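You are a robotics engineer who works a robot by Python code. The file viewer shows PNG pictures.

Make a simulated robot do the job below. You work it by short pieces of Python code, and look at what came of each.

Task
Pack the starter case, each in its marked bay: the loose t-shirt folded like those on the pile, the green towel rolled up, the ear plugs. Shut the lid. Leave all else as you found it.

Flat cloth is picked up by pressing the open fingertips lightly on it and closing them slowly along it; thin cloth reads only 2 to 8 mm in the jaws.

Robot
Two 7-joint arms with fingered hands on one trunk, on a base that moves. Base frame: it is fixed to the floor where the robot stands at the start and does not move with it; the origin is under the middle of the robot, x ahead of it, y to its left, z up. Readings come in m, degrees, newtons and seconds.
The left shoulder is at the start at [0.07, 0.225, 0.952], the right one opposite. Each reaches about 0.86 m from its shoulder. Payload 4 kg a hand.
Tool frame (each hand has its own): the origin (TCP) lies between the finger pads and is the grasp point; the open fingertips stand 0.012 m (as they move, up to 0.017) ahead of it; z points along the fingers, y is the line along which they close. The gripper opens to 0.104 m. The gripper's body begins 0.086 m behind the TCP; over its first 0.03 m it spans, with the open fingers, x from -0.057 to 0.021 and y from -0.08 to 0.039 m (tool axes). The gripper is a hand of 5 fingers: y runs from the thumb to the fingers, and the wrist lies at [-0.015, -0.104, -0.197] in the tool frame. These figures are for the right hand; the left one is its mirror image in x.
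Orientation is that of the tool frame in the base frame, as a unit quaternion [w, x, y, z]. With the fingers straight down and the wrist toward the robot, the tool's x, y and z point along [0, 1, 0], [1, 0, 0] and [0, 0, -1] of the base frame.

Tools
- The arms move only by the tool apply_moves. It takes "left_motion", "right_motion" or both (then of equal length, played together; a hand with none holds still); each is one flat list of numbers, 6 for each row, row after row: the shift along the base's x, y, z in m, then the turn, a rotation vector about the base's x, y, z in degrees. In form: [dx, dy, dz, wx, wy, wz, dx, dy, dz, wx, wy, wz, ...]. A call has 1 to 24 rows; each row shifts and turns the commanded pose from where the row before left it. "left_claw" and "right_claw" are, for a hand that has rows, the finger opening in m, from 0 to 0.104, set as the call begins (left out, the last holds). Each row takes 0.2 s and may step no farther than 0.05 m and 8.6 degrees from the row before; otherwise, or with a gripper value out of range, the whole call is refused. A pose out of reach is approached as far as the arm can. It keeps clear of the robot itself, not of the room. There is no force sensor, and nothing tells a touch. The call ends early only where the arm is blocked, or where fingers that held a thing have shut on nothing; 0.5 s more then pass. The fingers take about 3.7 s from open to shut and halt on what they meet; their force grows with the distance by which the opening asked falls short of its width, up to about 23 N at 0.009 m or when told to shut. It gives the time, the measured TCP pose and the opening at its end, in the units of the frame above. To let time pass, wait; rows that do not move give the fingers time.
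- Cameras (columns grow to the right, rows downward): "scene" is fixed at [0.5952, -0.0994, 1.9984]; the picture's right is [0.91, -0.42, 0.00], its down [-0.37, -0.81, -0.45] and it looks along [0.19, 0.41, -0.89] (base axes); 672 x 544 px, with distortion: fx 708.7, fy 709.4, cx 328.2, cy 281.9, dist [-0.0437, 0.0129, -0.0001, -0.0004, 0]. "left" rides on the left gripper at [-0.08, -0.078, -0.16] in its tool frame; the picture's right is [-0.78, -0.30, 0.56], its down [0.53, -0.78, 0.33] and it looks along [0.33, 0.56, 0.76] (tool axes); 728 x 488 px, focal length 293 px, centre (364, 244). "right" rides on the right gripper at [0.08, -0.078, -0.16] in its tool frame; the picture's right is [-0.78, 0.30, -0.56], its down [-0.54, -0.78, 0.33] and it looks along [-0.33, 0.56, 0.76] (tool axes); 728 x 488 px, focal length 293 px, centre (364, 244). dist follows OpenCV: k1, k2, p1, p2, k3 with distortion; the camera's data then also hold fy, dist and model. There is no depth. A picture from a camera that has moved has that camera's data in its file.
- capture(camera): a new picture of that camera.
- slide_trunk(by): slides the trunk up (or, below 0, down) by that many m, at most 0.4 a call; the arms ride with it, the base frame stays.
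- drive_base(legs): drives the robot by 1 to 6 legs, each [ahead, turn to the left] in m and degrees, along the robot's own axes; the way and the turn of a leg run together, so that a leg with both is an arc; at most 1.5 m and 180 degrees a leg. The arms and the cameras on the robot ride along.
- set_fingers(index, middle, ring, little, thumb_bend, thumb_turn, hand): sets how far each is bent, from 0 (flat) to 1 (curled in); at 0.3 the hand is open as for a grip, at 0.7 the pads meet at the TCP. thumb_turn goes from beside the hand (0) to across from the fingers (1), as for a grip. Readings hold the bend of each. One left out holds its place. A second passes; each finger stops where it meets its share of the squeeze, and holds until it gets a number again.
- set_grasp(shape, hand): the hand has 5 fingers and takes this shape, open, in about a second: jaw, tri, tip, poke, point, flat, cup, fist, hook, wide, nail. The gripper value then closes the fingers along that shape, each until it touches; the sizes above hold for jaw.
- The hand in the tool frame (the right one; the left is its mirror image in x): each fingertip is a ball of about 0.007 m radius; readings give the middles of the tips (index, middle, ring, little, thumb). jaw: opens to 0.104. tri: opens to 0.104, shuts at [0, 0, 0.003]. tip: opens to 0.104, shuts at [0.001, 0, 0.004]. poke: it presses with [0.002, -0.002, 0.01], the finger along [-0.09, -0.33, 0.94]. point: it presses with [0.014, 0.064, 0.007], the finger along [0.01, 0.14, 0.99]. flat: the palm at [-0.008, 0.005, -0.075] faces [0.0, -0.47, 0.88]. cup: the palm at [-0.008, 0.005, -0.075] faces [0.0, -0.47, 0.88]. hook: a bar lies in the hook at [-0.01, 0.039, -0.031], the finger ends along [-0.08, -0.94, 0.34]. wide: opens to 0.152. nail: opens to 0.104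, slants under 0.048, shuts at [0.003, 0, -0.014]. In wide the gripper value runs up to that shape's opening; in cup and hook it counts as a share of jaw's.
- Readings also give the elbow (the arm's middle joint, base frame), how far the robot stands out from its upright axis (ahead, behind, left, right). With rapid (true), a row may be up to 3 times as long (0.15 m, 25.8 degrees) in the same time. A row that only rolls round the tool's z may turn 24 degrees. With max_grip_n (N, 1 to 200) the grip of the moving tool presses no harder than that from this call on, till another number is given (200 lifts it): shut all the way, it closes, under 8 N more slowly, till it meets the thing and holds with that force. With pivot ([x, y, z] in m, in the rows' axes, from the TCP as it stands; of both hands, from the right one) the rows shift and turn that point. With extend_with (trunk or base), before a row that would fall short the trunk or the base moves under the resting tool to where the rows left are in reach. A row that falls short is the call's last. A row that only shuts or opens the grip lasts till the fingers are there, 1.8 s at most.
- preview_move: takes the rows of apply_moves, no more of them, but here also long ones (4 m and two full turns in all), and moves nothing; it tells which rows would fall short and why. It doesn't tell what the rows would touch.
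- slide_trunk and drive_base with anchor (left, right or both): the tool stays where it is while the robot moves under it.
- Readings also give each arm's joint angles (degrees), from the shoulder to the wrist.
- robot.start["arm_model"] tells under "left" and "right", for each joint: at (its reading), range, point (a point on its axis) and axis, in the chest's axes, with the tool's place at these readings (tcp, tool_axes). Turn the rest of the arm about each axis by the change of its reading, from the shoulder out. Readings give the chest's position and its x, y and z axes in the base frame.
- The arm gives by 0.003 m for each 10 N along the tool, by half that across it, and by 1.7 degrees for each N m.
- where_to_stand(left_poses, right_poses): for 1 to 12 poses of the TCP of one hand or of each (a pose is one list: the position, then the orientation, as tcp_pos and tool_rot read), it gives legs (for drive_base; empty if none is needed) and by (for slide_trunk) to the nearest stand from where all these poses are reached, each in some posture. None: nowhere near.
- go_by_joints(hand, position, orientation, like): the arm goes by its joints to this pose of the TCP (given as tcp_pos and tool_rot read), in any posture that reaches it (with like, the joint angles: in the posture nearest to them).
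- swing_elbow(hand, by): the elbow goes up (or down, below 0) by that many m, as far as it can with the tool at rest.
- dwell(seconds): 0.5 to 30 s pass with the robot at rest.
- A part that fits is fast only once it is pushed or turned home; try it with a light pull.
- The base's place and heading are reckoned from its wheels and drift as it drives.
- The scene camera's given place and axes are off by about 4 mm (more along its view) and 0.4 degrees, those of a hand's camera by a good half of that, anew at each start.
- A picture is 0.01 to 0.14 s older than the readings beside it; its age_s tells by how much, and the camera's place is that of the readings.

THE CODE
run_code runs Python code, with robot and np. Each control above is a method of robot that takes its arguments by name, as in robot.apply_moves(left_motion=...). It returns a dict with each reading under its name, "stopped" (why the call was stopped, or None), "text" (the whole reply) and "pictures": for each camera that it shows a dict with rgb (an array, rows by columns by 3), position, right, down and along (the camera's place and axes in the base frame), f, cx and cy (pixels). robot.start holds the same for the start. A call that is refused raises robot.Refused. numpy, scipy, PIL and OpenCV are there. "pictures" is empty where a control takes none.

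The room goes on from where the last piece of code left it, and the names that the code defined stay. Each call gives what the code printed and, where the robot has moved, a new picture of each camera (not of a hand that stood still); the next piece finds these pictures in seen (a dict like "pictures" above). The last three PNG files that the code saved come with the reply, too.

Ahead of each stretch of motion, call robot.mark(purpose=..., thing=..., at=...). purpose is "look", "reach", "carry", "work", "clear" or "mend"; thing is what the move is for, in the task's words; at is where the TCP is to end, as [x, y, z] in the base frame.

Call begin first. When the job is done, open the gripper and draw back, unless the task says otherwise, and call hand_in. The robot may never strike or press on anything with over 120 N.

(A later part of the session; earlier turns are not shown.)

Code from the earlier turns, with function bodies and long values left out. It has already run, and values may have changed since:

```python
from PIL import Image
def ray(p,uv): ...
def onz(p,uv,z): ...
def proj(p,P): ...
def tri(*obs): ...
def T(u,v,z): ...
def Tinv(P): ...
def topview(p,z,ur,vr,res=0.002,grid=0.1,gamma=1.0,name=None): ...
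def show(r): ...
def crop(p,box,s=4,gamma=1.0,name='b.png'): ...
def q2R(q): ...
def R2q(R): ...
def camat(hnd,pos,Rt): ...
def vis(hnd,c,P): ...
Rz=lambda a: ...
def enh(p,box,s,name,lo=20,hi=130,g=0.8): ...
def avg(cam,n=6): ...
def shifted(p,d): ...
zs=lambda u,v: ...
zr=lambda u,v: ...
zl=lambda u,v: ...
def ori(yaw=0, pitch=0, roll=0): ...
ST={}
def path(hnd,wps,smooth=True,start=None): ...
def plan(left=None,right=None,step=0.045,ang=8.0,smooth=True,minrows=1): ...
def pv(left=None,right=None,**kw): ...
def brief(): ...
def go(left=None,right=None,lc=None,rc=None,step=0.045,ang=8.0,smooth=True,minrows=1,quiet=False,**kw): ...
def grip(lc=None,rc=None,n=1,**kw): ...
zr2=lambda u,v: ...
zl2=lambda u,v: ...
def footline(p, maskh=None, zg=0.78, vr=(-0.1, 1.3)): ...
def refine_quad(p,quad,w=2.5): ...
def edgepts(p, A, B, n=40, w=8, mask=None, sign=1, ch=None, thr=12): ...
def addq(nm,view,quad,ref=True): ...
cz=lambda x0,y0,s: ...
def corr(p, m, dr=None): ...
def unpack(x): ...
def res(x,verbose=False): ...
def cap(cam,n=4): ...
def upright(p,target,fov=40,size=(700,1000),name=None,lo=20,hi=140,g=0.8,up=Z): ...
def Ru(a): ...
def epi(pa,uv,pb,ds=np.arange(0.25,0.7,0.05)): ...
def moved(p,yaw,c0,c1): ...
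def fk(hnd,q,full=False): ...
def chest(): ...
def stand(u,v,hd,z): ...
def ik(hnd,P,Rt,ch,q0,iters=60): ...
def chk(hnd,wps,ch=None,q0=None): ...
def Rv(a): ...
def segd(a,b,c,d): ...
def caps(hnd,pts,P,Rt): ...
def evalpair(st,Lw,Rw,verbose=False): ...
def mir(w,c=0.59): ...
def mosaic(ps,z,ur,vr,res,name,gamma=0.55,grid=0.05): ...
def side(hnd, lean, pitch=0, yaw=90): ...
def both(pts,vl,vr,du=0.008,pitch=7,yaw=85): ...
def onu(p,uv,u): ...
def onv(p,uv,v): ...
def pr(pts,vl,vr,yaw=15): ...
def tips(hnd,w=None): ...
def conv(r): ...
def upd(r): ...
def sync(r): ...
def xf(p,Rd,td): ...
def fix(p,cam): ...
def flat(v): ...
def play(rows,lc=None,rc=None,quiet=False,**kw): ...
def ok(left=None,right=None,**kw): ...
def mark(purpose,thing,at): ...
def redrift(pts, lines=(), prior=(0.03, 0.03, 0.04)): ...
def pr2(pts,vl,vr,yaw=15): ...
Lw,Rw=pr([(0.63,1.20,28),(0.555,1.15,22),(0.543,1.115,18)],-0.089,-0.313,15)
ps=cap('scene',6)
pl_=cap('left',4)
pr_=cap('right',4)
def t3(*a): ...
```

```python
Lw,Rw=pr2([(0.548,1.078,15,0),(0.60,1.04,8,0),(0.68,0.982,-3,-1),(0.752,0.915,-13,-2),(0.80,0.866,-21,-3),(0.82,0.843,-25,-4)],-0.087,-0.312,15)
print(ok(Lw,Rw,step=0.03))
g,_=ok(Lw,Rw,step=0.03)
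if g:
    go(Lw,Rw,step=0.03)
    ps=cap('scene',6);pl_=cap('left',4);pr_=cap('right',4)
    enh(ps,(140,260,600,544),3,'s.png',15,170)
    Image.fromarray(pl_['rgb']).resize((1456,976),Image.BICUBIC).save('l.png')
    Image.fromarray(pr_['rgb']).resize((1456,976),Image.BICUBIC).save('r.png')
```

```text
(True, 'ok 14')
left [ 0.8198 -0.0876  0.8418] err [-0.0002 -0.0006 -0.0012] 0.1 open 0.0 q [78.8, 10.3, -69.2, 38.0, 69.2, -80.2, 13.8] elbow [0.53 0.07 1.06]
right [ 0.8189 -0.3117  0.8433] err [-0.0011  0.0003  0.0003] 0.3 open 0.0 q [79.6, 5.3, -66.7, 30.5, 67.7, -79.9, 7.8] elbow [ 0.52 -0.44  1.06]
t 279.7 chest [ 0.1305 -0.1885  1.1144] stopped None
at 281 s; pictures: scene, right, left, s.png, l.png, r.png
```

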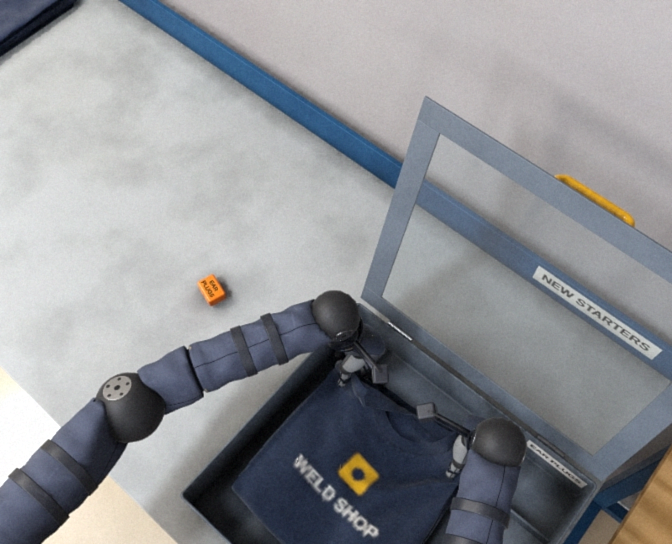

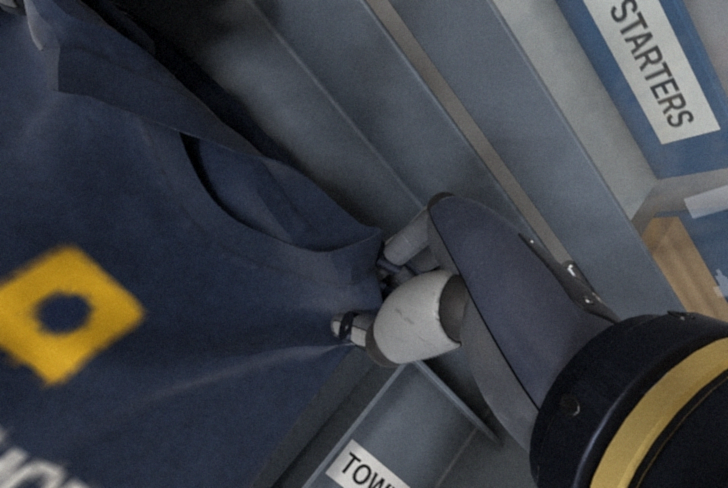

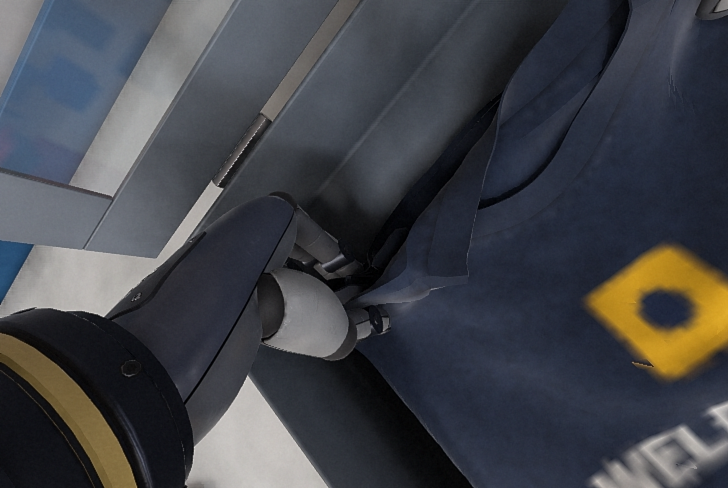

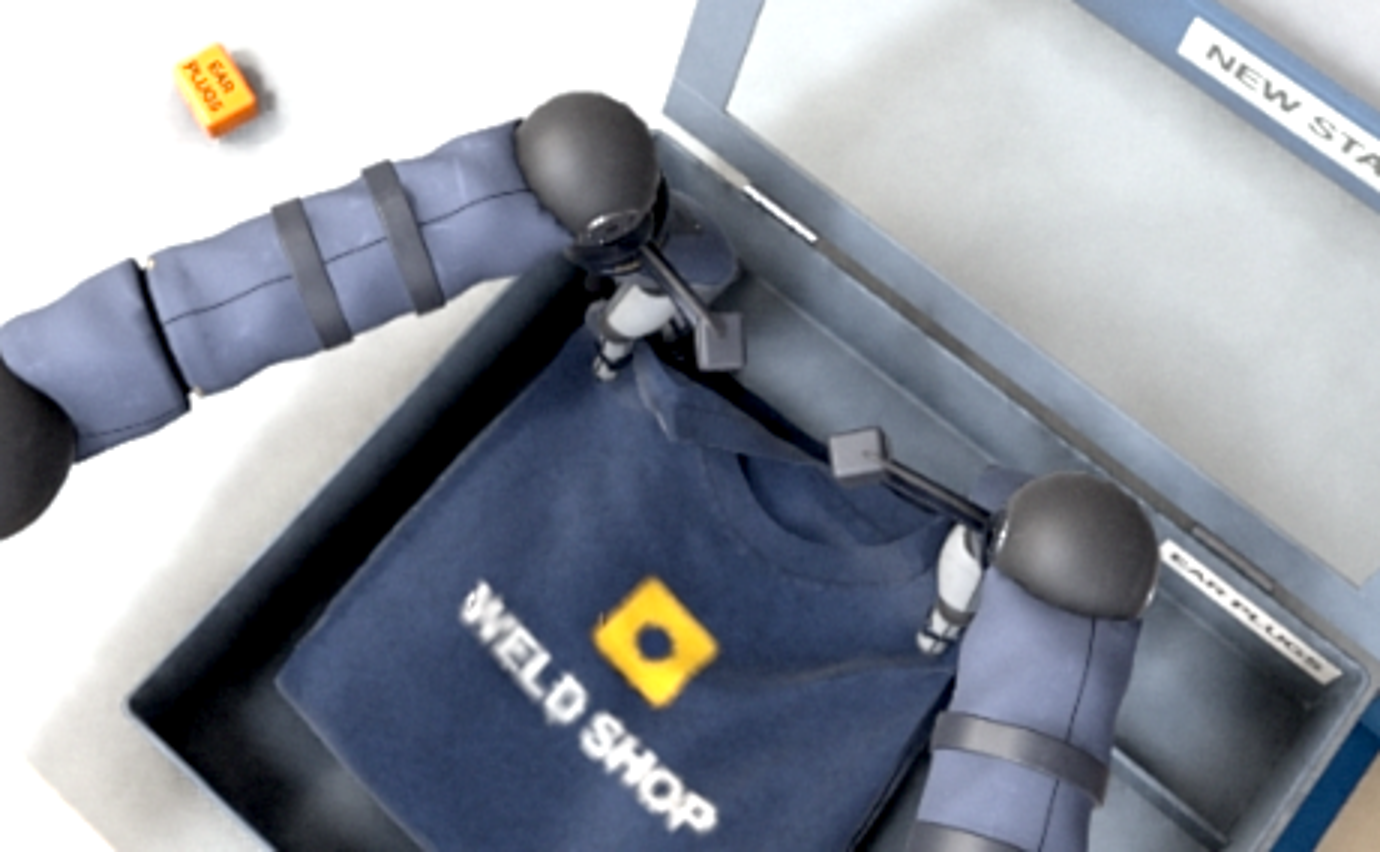

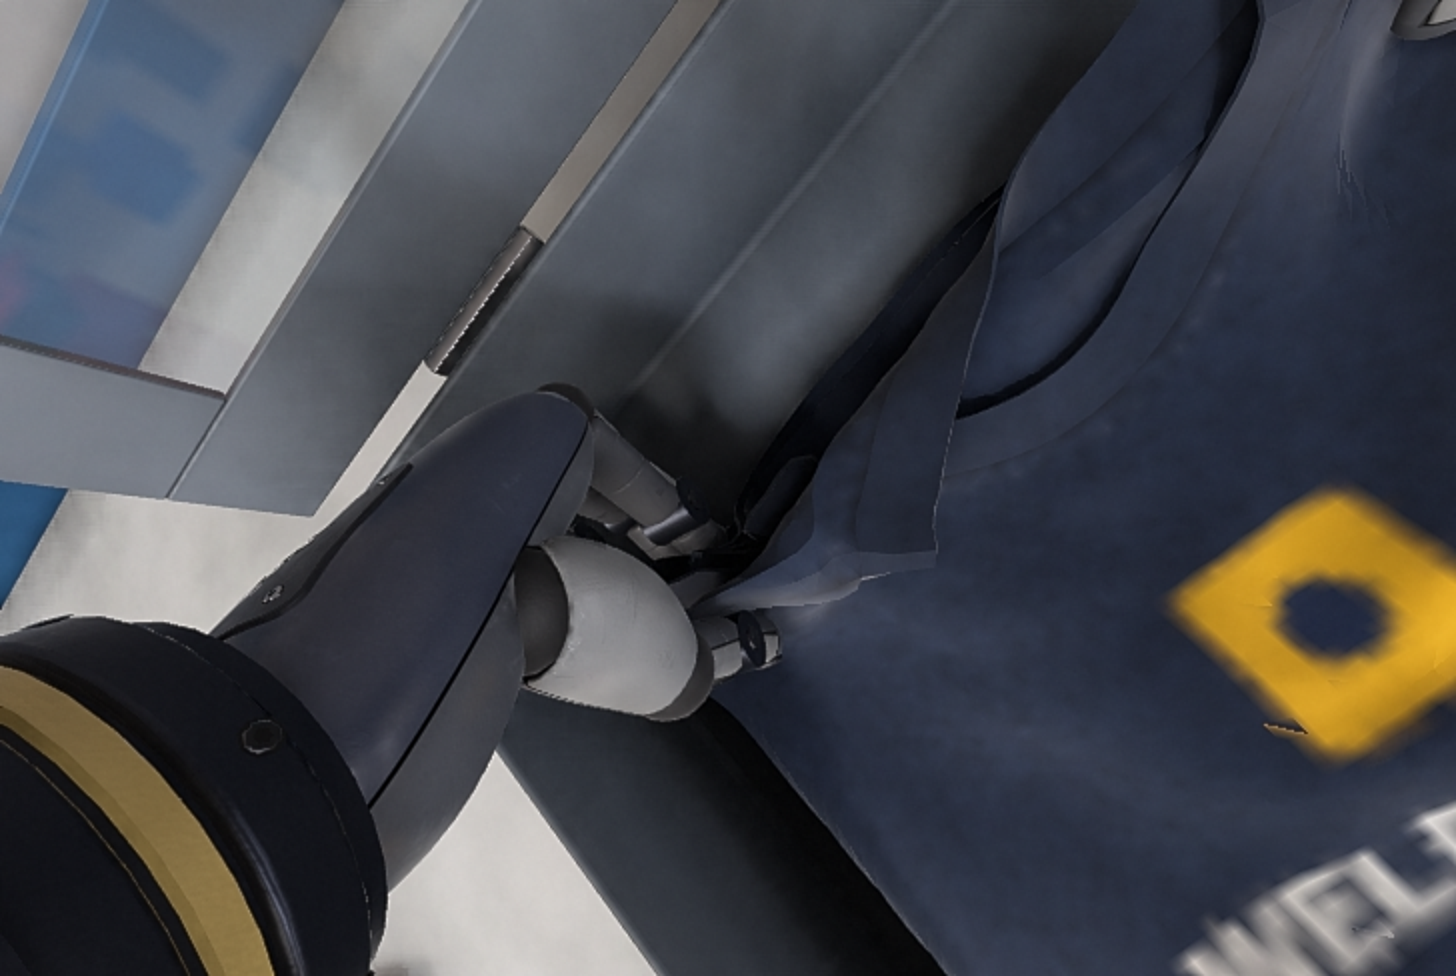

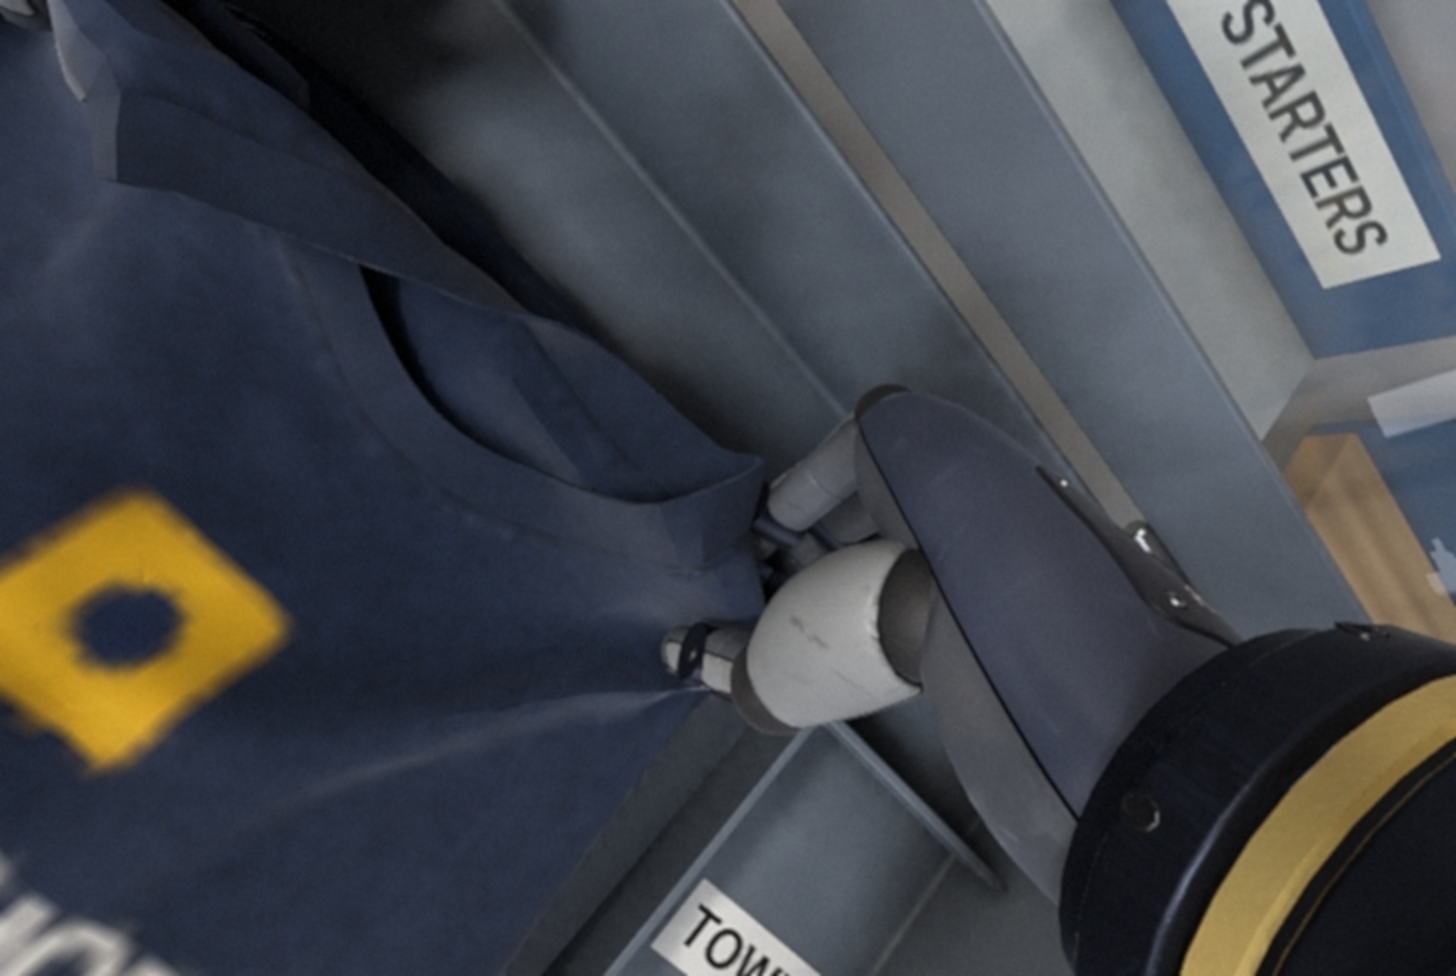

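```python
print('neck pt',t3((pl_,(935/2,550/2)),(pr_,(115/2,180/2))))
for z in(0.81,0.825): print('near-left corner',Tinv(onz(ps,(140+277/3,260+680/3),z)).round(3))
mark('clear','t-shirt',(0.83,-0.2,0.85))
Lw,Rw=pr2([(0.822,0.838,-25,-4)],-0.087,-0.312,15)
go(Lw,Rw,lc=0.04,rc=0.04,minrows=4)
def look3(box=(140,260,600,544),n=4):
    global ps,pl_,pr_
    ps=cap('scene',6);pl_=cap('left',n);pr_=cap('right',n)
    enh(ps,box,3,'s.png',15,170)
    enh(pl_,(0,0,728,488),2,'l.png',10,170);enh(pr_,(0,0,728,488),2,'r.png',10,170)
look3();print(tips('left'),tips('right'))
```

```text
neck pt (array([ 0.7891, -0.1453,  0.8725]), [0.0004, 0.0004])
near-left corner [ 0.557 -0.058  0.81 ]
near-left corner [ 0.556 -0.061  0.825]
left [ 0.8218 -0.0876  0.8375] err [-0.0002 -0.0006 -0.0005] 0.3 open 0.0407 q [78.6, 9.7, -69.2, 36.7, 69.0, -79.6, 13.4] elbow [0.53 0.06 1.06]
right [ 0.8214 -0.3116  0.8379] err [-0.0006  0.0004 -0.0001] 0.2 open 0.0414 q [79.5, 4.3, -66.6, 28.4, 67.5, -79.0, 6.8] elbow [ 0.52 -0.43  1.06]
t 282.1 chest [ 0.1308 -0.1885  1.1144] stopped None
[[ 0.843 -0.1    0.823]
 [ 0.846 -0.083  0.822]
 [ 0.854 -0.067  0.823]
 [ 0.861 -0.053  0.834]
 [ 0.796 -0.081  0.847]] [[ 0.843 -0.299  0.823]
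 [ 0.846 -0.316  0.822]
 [ 0.851 -0.333  0.825]
 [ 0.862 -0.346  0.834]
 [ 0.796 -0.318  0.846]]
at 282 s; pictures: scene, right, left, s.png, l.png, r.png
```

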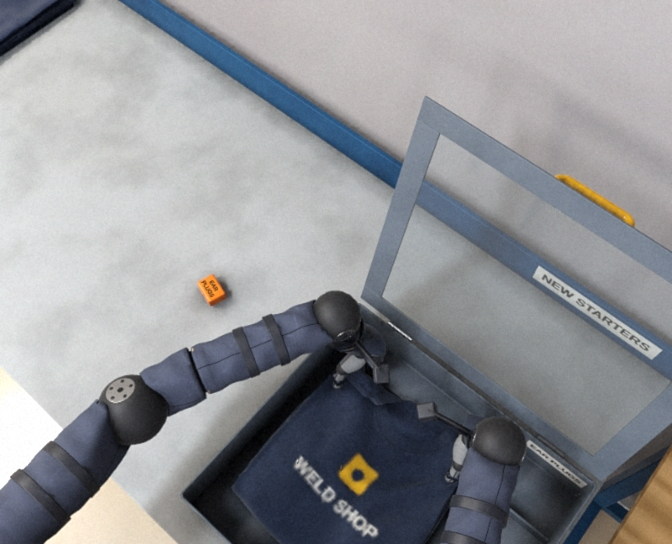

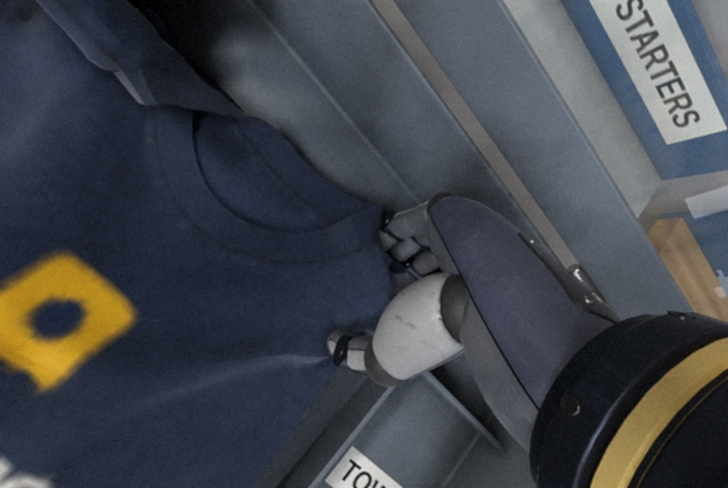

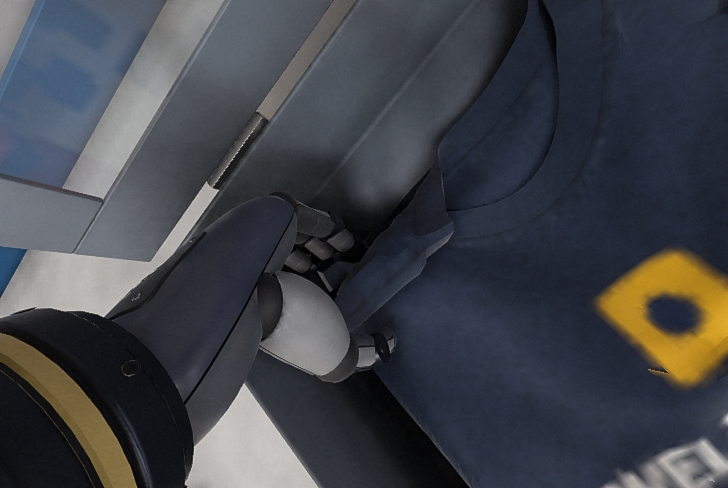

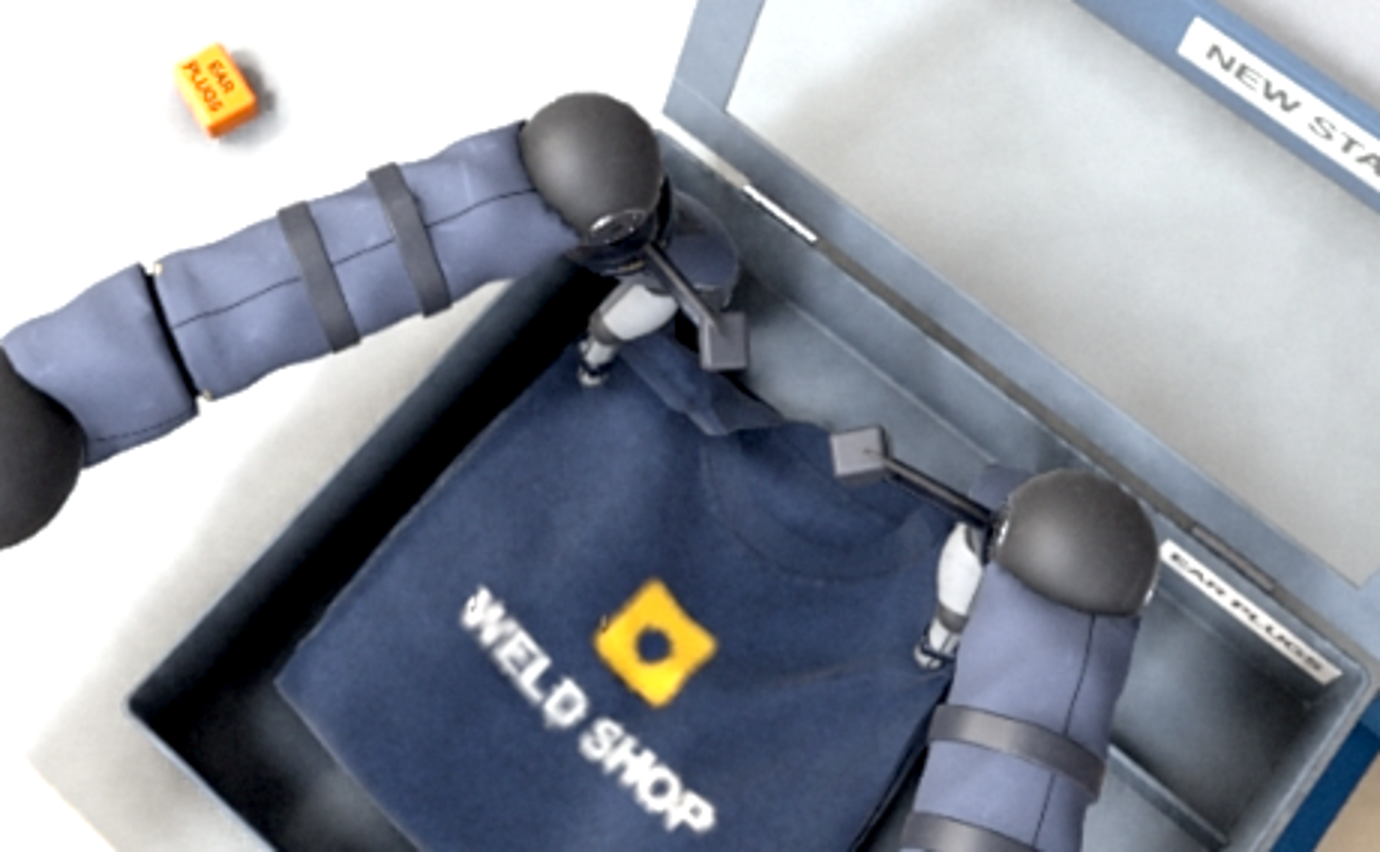

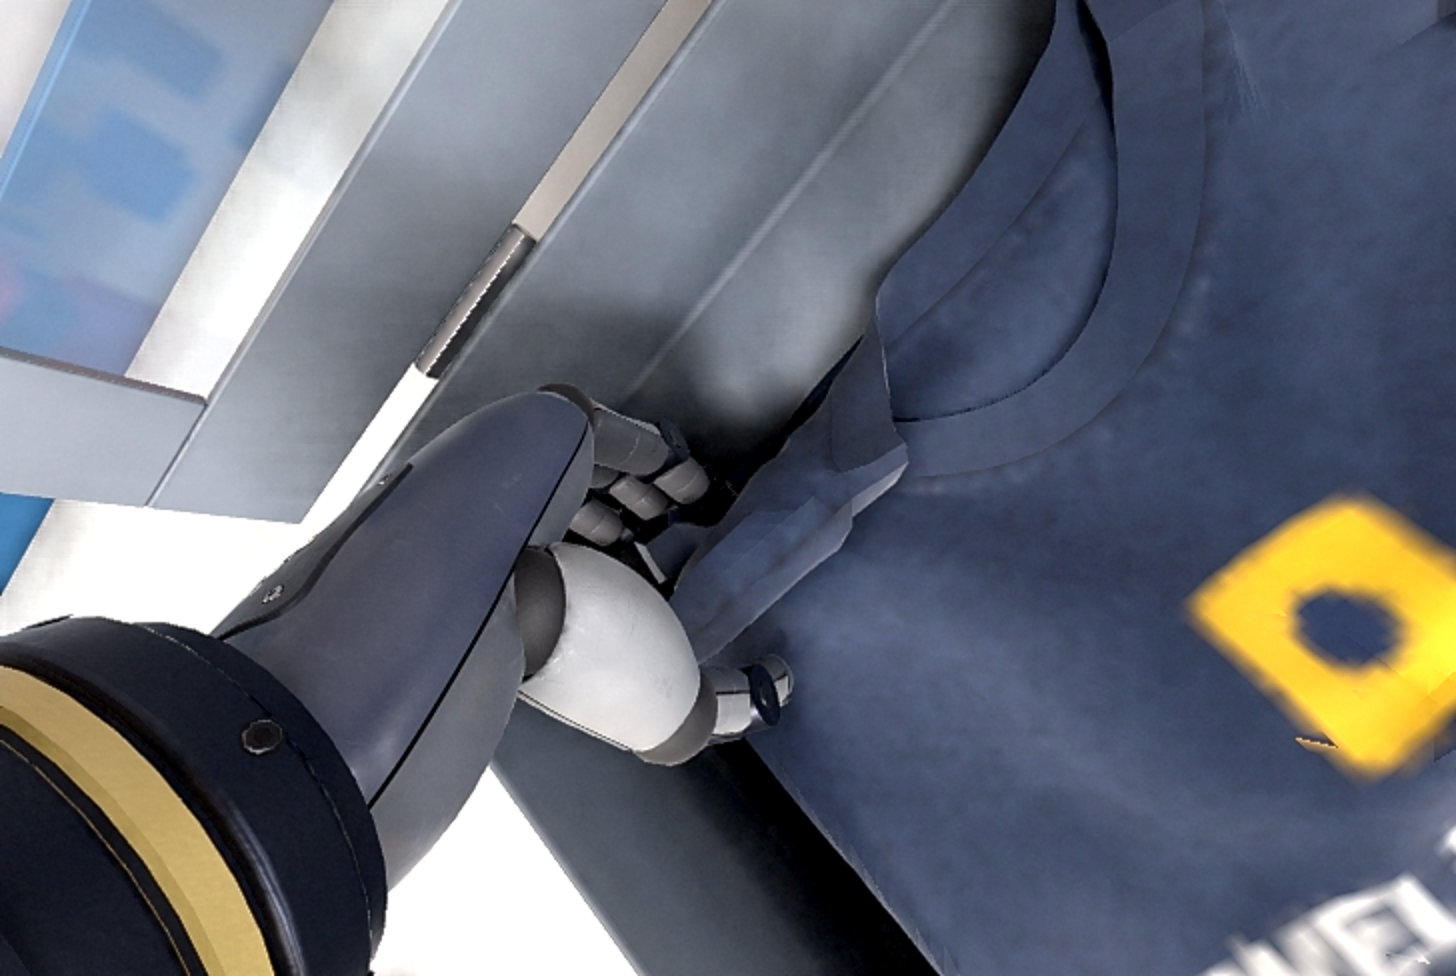

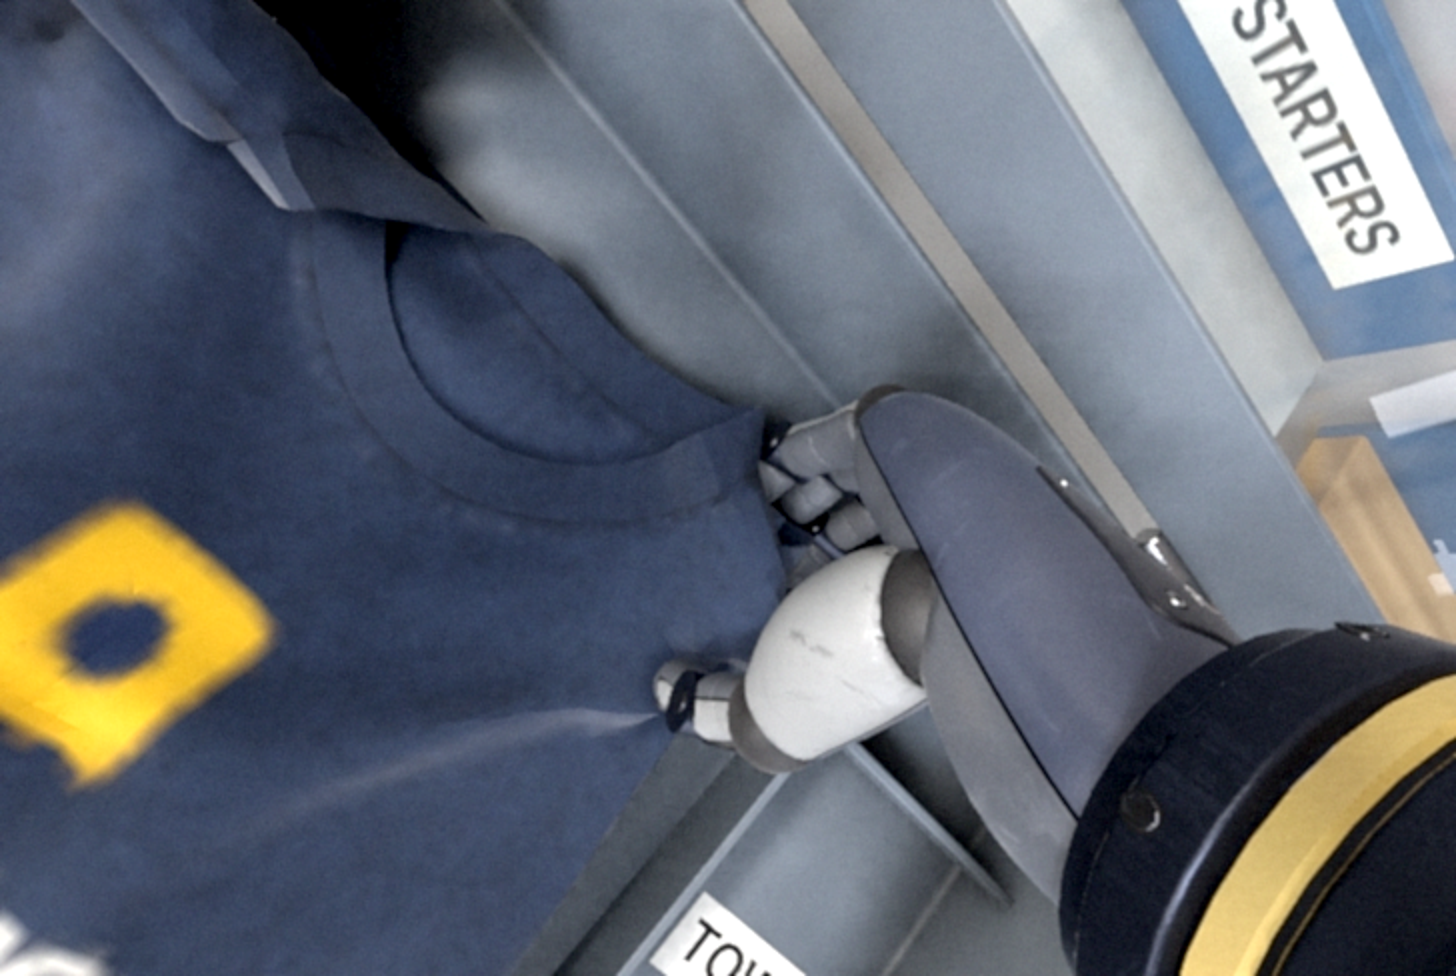

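```python
print('neck pt',t3((pl_,(903/2,450/2)),(pr_,(290/2,207/2))))
print('base',t3((pl_,(878/2,290/2)),(pr_,(490/2,228/2))))
print('collar seam',t3((pl_,(853/2,520/2)),(pr_,(228/2,143/2))))
print('collar front',t3((pl_,(893/2,420/2)),(pr_,(388/2,225/2))))
print('logo',t3((pl_,(1348/2,625/2)),(pr_,(115/2,637/2))))
for z in (0.82,0.83,0.84): print(Tinv(onz(pr_,(762/2,408/2),z)).round(3))
print(ST['left_fingertips'])
```

```text
neck pt (array([ 0.8144, -0.1582,  0.8524]), [0.001, 0.001])
base (array([ 0.8503, -0.1863,  0.8481]), [0.0026, 0.0026])
collar seam (array([ 0.8131, -0.1332,  0.8407]), [0.0012, 0.0012])
collar front (array([ 0.8285, -0.1633,  0.8279]), [0.0023, 0.0023])
logo (array([ 0.7057, -0.2022,  0.8249]), [0.0005, 0.0005])
[ 0.885 -0.28   0.82 ]
[ 0.881 -0.278  0.83 ]
[ 0.877 -0.277  0.84 ]
[[-0.0061, 0.0272, 0.0036], [0.0109, 0.0269, 0.0043], [0.0277, 0.0293, 0.0005], [0.0425, 0.0284, -0.0119], [-0.0003, -0.0282, 0.0031]]
at 282 s; pictures: none, as the robot has not moved
```

```python
def attip(p,Rm,off):
    return (tuple(np.array(p)-Tinv(Rm@np.array(off))),Rm)
th=[0,-0.028,0.003]
Lw=[attip((0.811,-0.083,0.846),ori(-15,-8,-3),th),attip((0.803,-0.095,0.844),ori(-13,18,0),th),attip((0.792,-0.122,0.840),ori(-10,28,0),th),attip((0.795,-0.14,0.8365),ori(-10,28,0),th)]
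Rw=[((0.834,-0.313,0.848),ori(15,-14,3)),((0.838,-0.325,0.885),ori(15,0,0)),((0.81,-0.345,0.93),ori(15,5,0)),((0.79,-0.355,0.95),ori(15,5,0))]
for w in Lw: print(np.round(w[0],3),tips('left',w)[[0,3,4]].tolist())
print(evalpair((0.131,-0.188,-1.4,1.114),Lw,Rw))
g,t=ok(Lw,Rw,step=0.03,ang=7);print(t)
if g:
    mark('work','t-shirt',Lw[-1][0])
    go(Lw,Rw,step=0.03,ang=7);look3()
```

```text
[ 0.838 -0.09   0.845] [[0.862, -0.103, 0.838], [0.878, -0.056, 0.851], [0.811, -0.083, 0.846]]
[ 0.828 -0.101  0.856] [[0.853, -0.113, 0.86], [0.86, -0.065, 0.876], [0.803, -0.095, 0.844]]
[ 0.815 -0.126  0.856] [[0.839, -0.137, 0.865], [0.842, -0.088, 0.88], [0.792, -0.122, 0.84]]
[ 0.818 -0.144  0.852] [[0.842, -0.155, 0.862], [0.845, -0.106, 0.876], [0.795, -0.14, 0.836]]
(np.float64(0.0), np.float64(0.047), np.float64(0.598))
ok 10
left [ 0.8179 -0.1443  0.8518] err [-0.0001 -0.0002 -0.0005] 0.1 open 0.0407 q [58.8, 27.7, -70.9, 92.4, 6.3, -57.2, 66.7] elbow [0.47 0.16 0.96]
right [ 0.7892 -0.3551  0.9499] err [-0.0008 -0.0001 -0.0001] 0.3 open 0.0414 q [75.2, 36.7, -64.1, 89.7, 55.4, -70.5, 32.4] elbow [ 0.46 -0.61  1.05]
t 285.0 chest [ 0.1307 -0.1883  1.1149] stopped None
at 290 s; pictures: scene, right, left, s.png, l.png, r.png
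```

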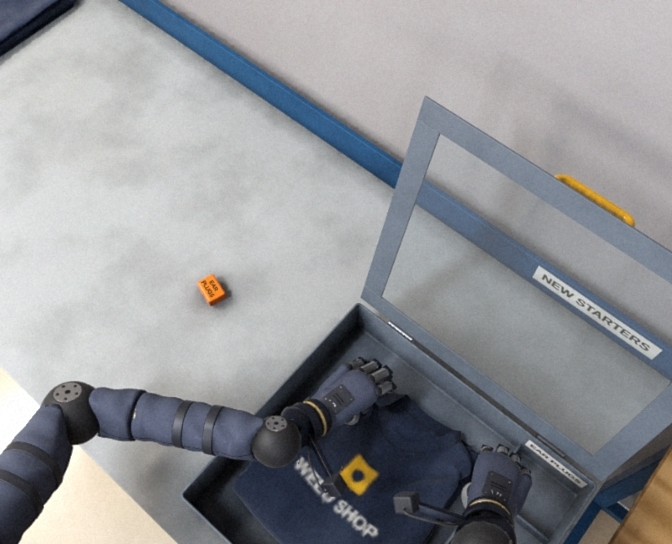

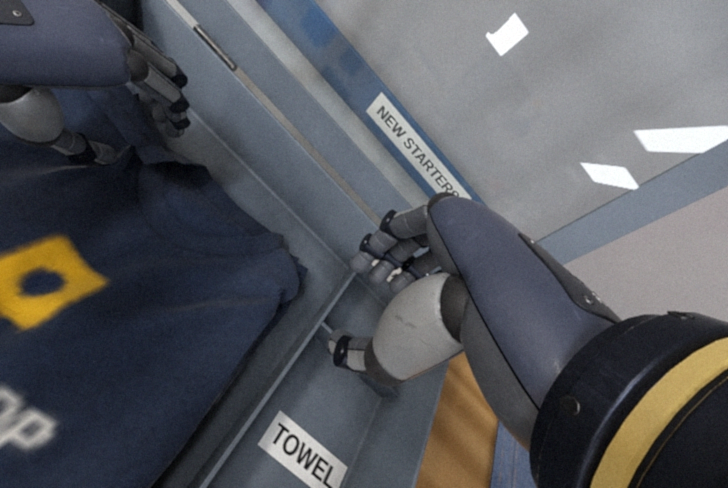

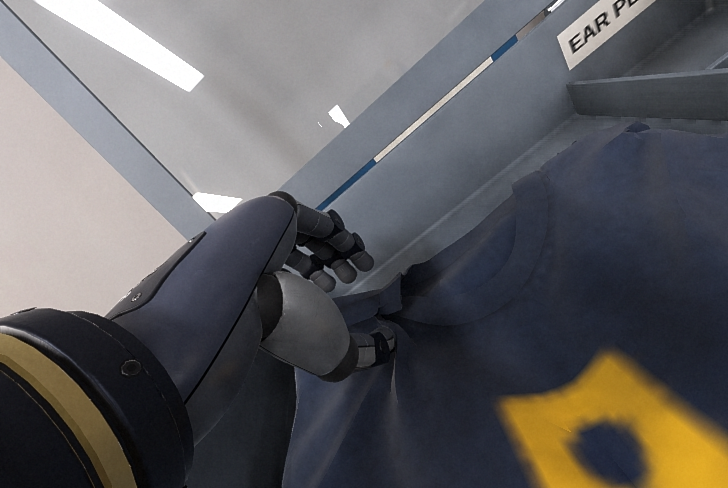

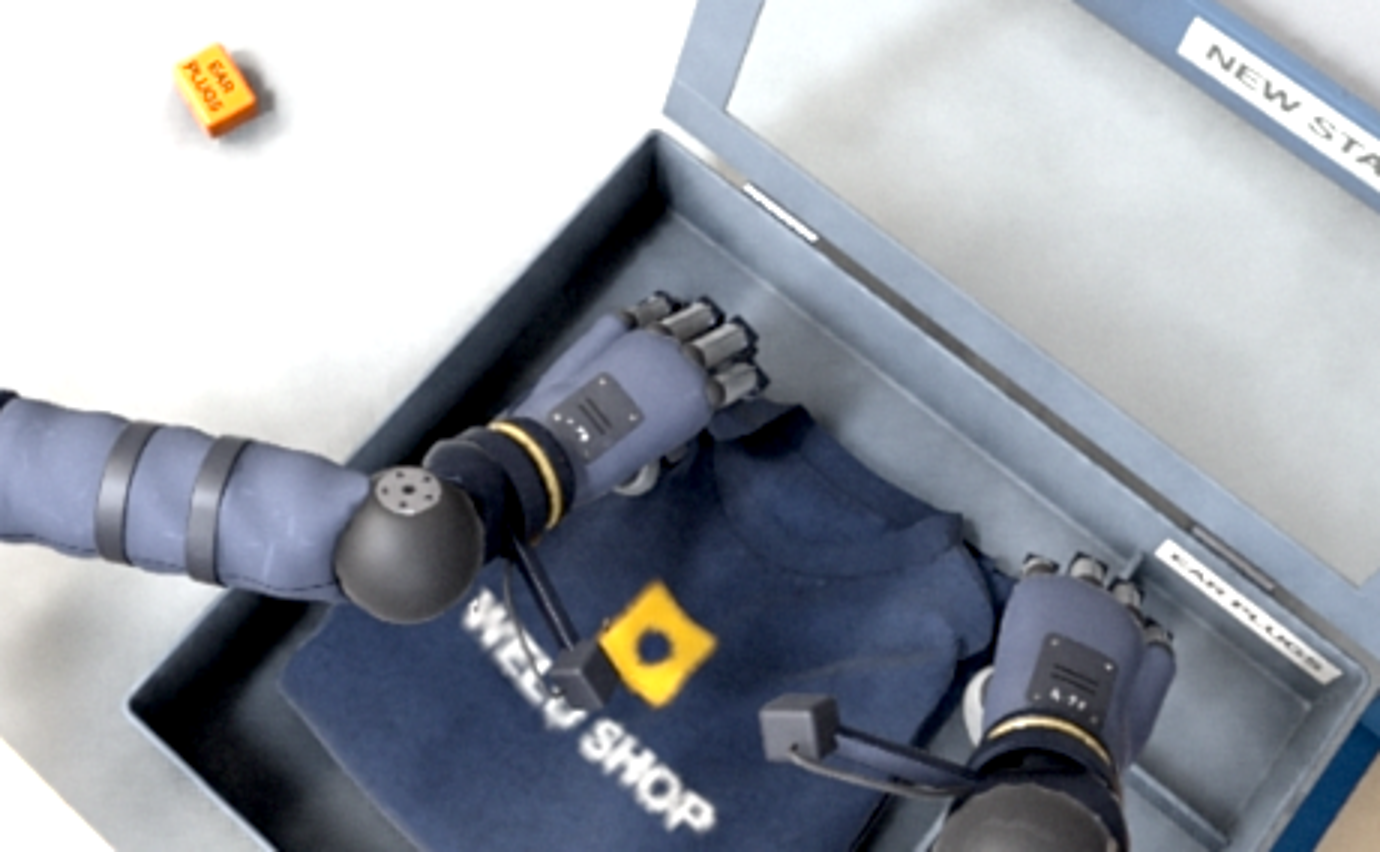

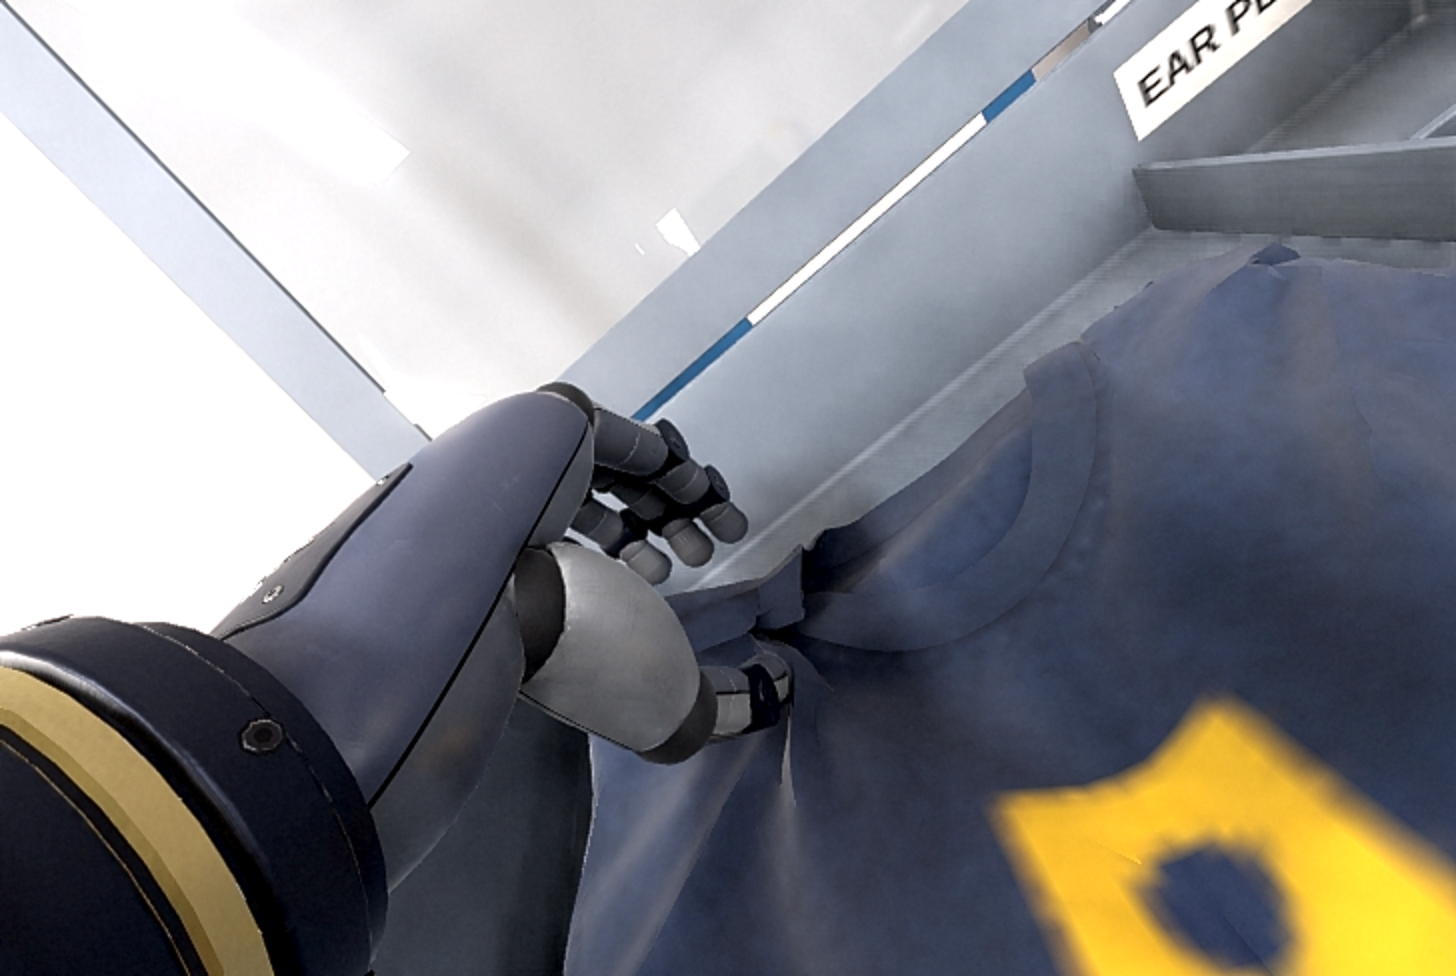

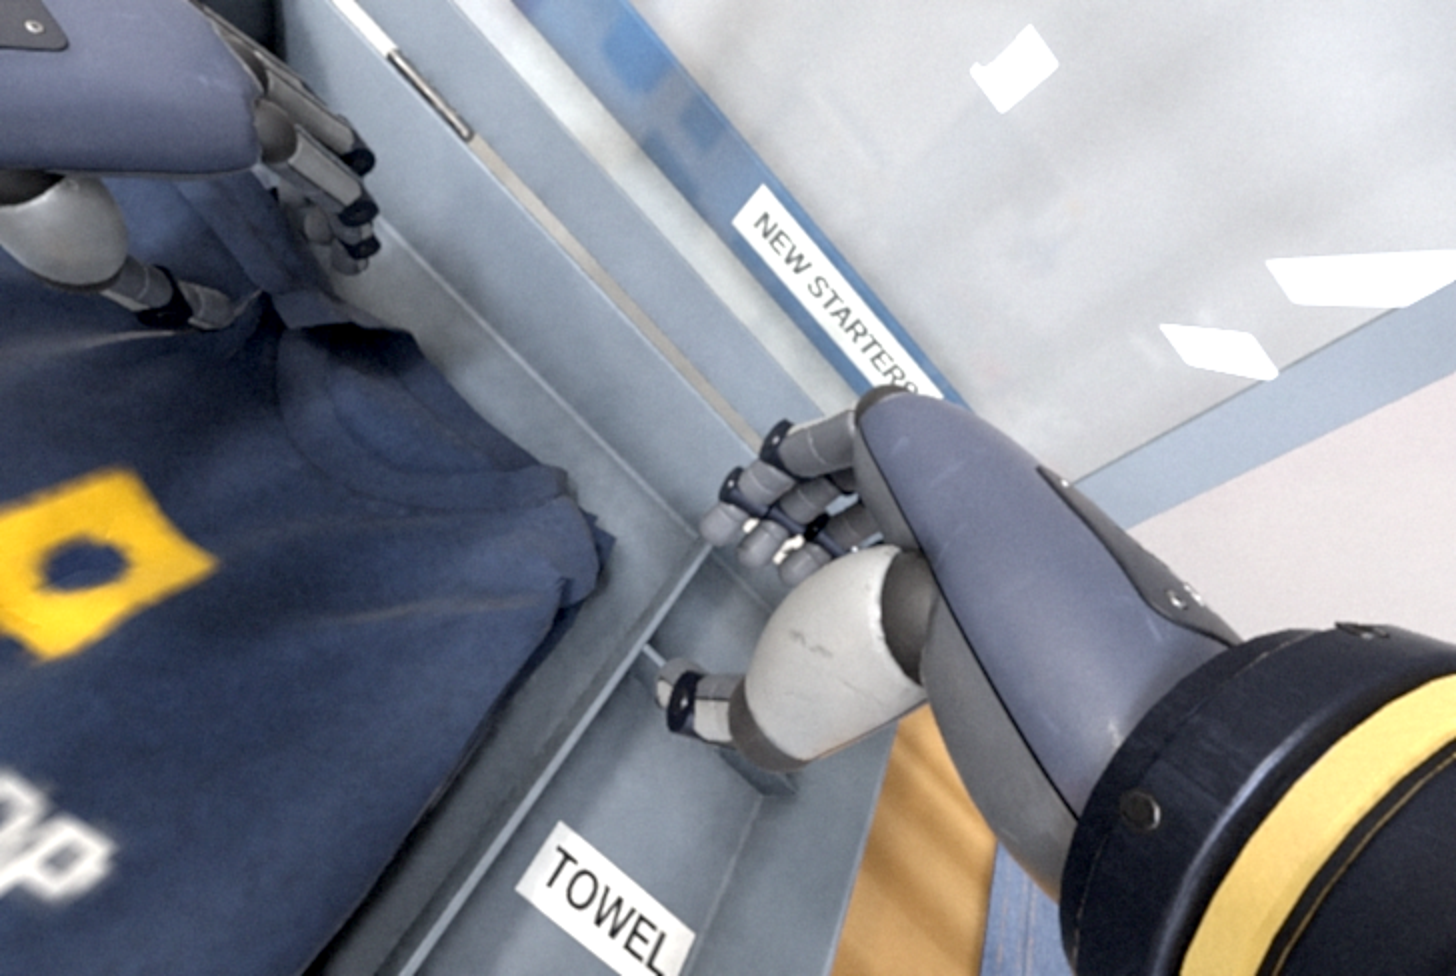

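```python
print('neck pt',t3((pl_,(803/2,620/2)),(pr_,(288/2,328/2))))
print('seam',t3((pl_,(757/2,622/2)),(pr_,(270/2,295/2))))
print('fold',t3((pl_,(803/2,545/2)),(pr_,(410/2,333/2))))
print('r neck',t3((pl_,(1078/2,343/2)),(pr_,(562/2,470/2))))
print('logo top',t3((pl_,(1218/2,697/2)),(pr_,(215/2,566/2))), t3((pl_,(1218/2,697/2)),(pr_,(130/2,468/2))))
print(tips('left'))
enh(pl_,(280,240,480,380),7,'l.png',10,120);enh(pr_,(40,70,260,230),6,'r.png',10,120)
```

```text
neck pt (array([ 0.8185, -0.1546,  0.825 ]), [0.0007, 0.0007])
seam (array([ 0.8189, -0.1429,  0.8354]), [0.0013, 0.0013])
fold (array([ 0.8762, -0.1673,  0.8077]), [0.0061, 0.0061])
r neck (array([ 0.8622, -0.2881,  0.8239]), [0.0068, 0.0068])
logo top (array([ 0.7301, -0.2264,  0.824 ]), [0.0001, 0.0001]) (array([ 0.7143, -0.2111,  0.878 ]), [0.0126, 0.0126])
[[ 0.842 -0.154  0.861]
 [ 0.845 -0.138  0.861]
 [ 0.848 -0.122  0.865]
 [ 0.845 -0.106  0.876]
 [ 0.795 -0.14   0.836]]
at 290 s; pictures: l.png, r.png
```

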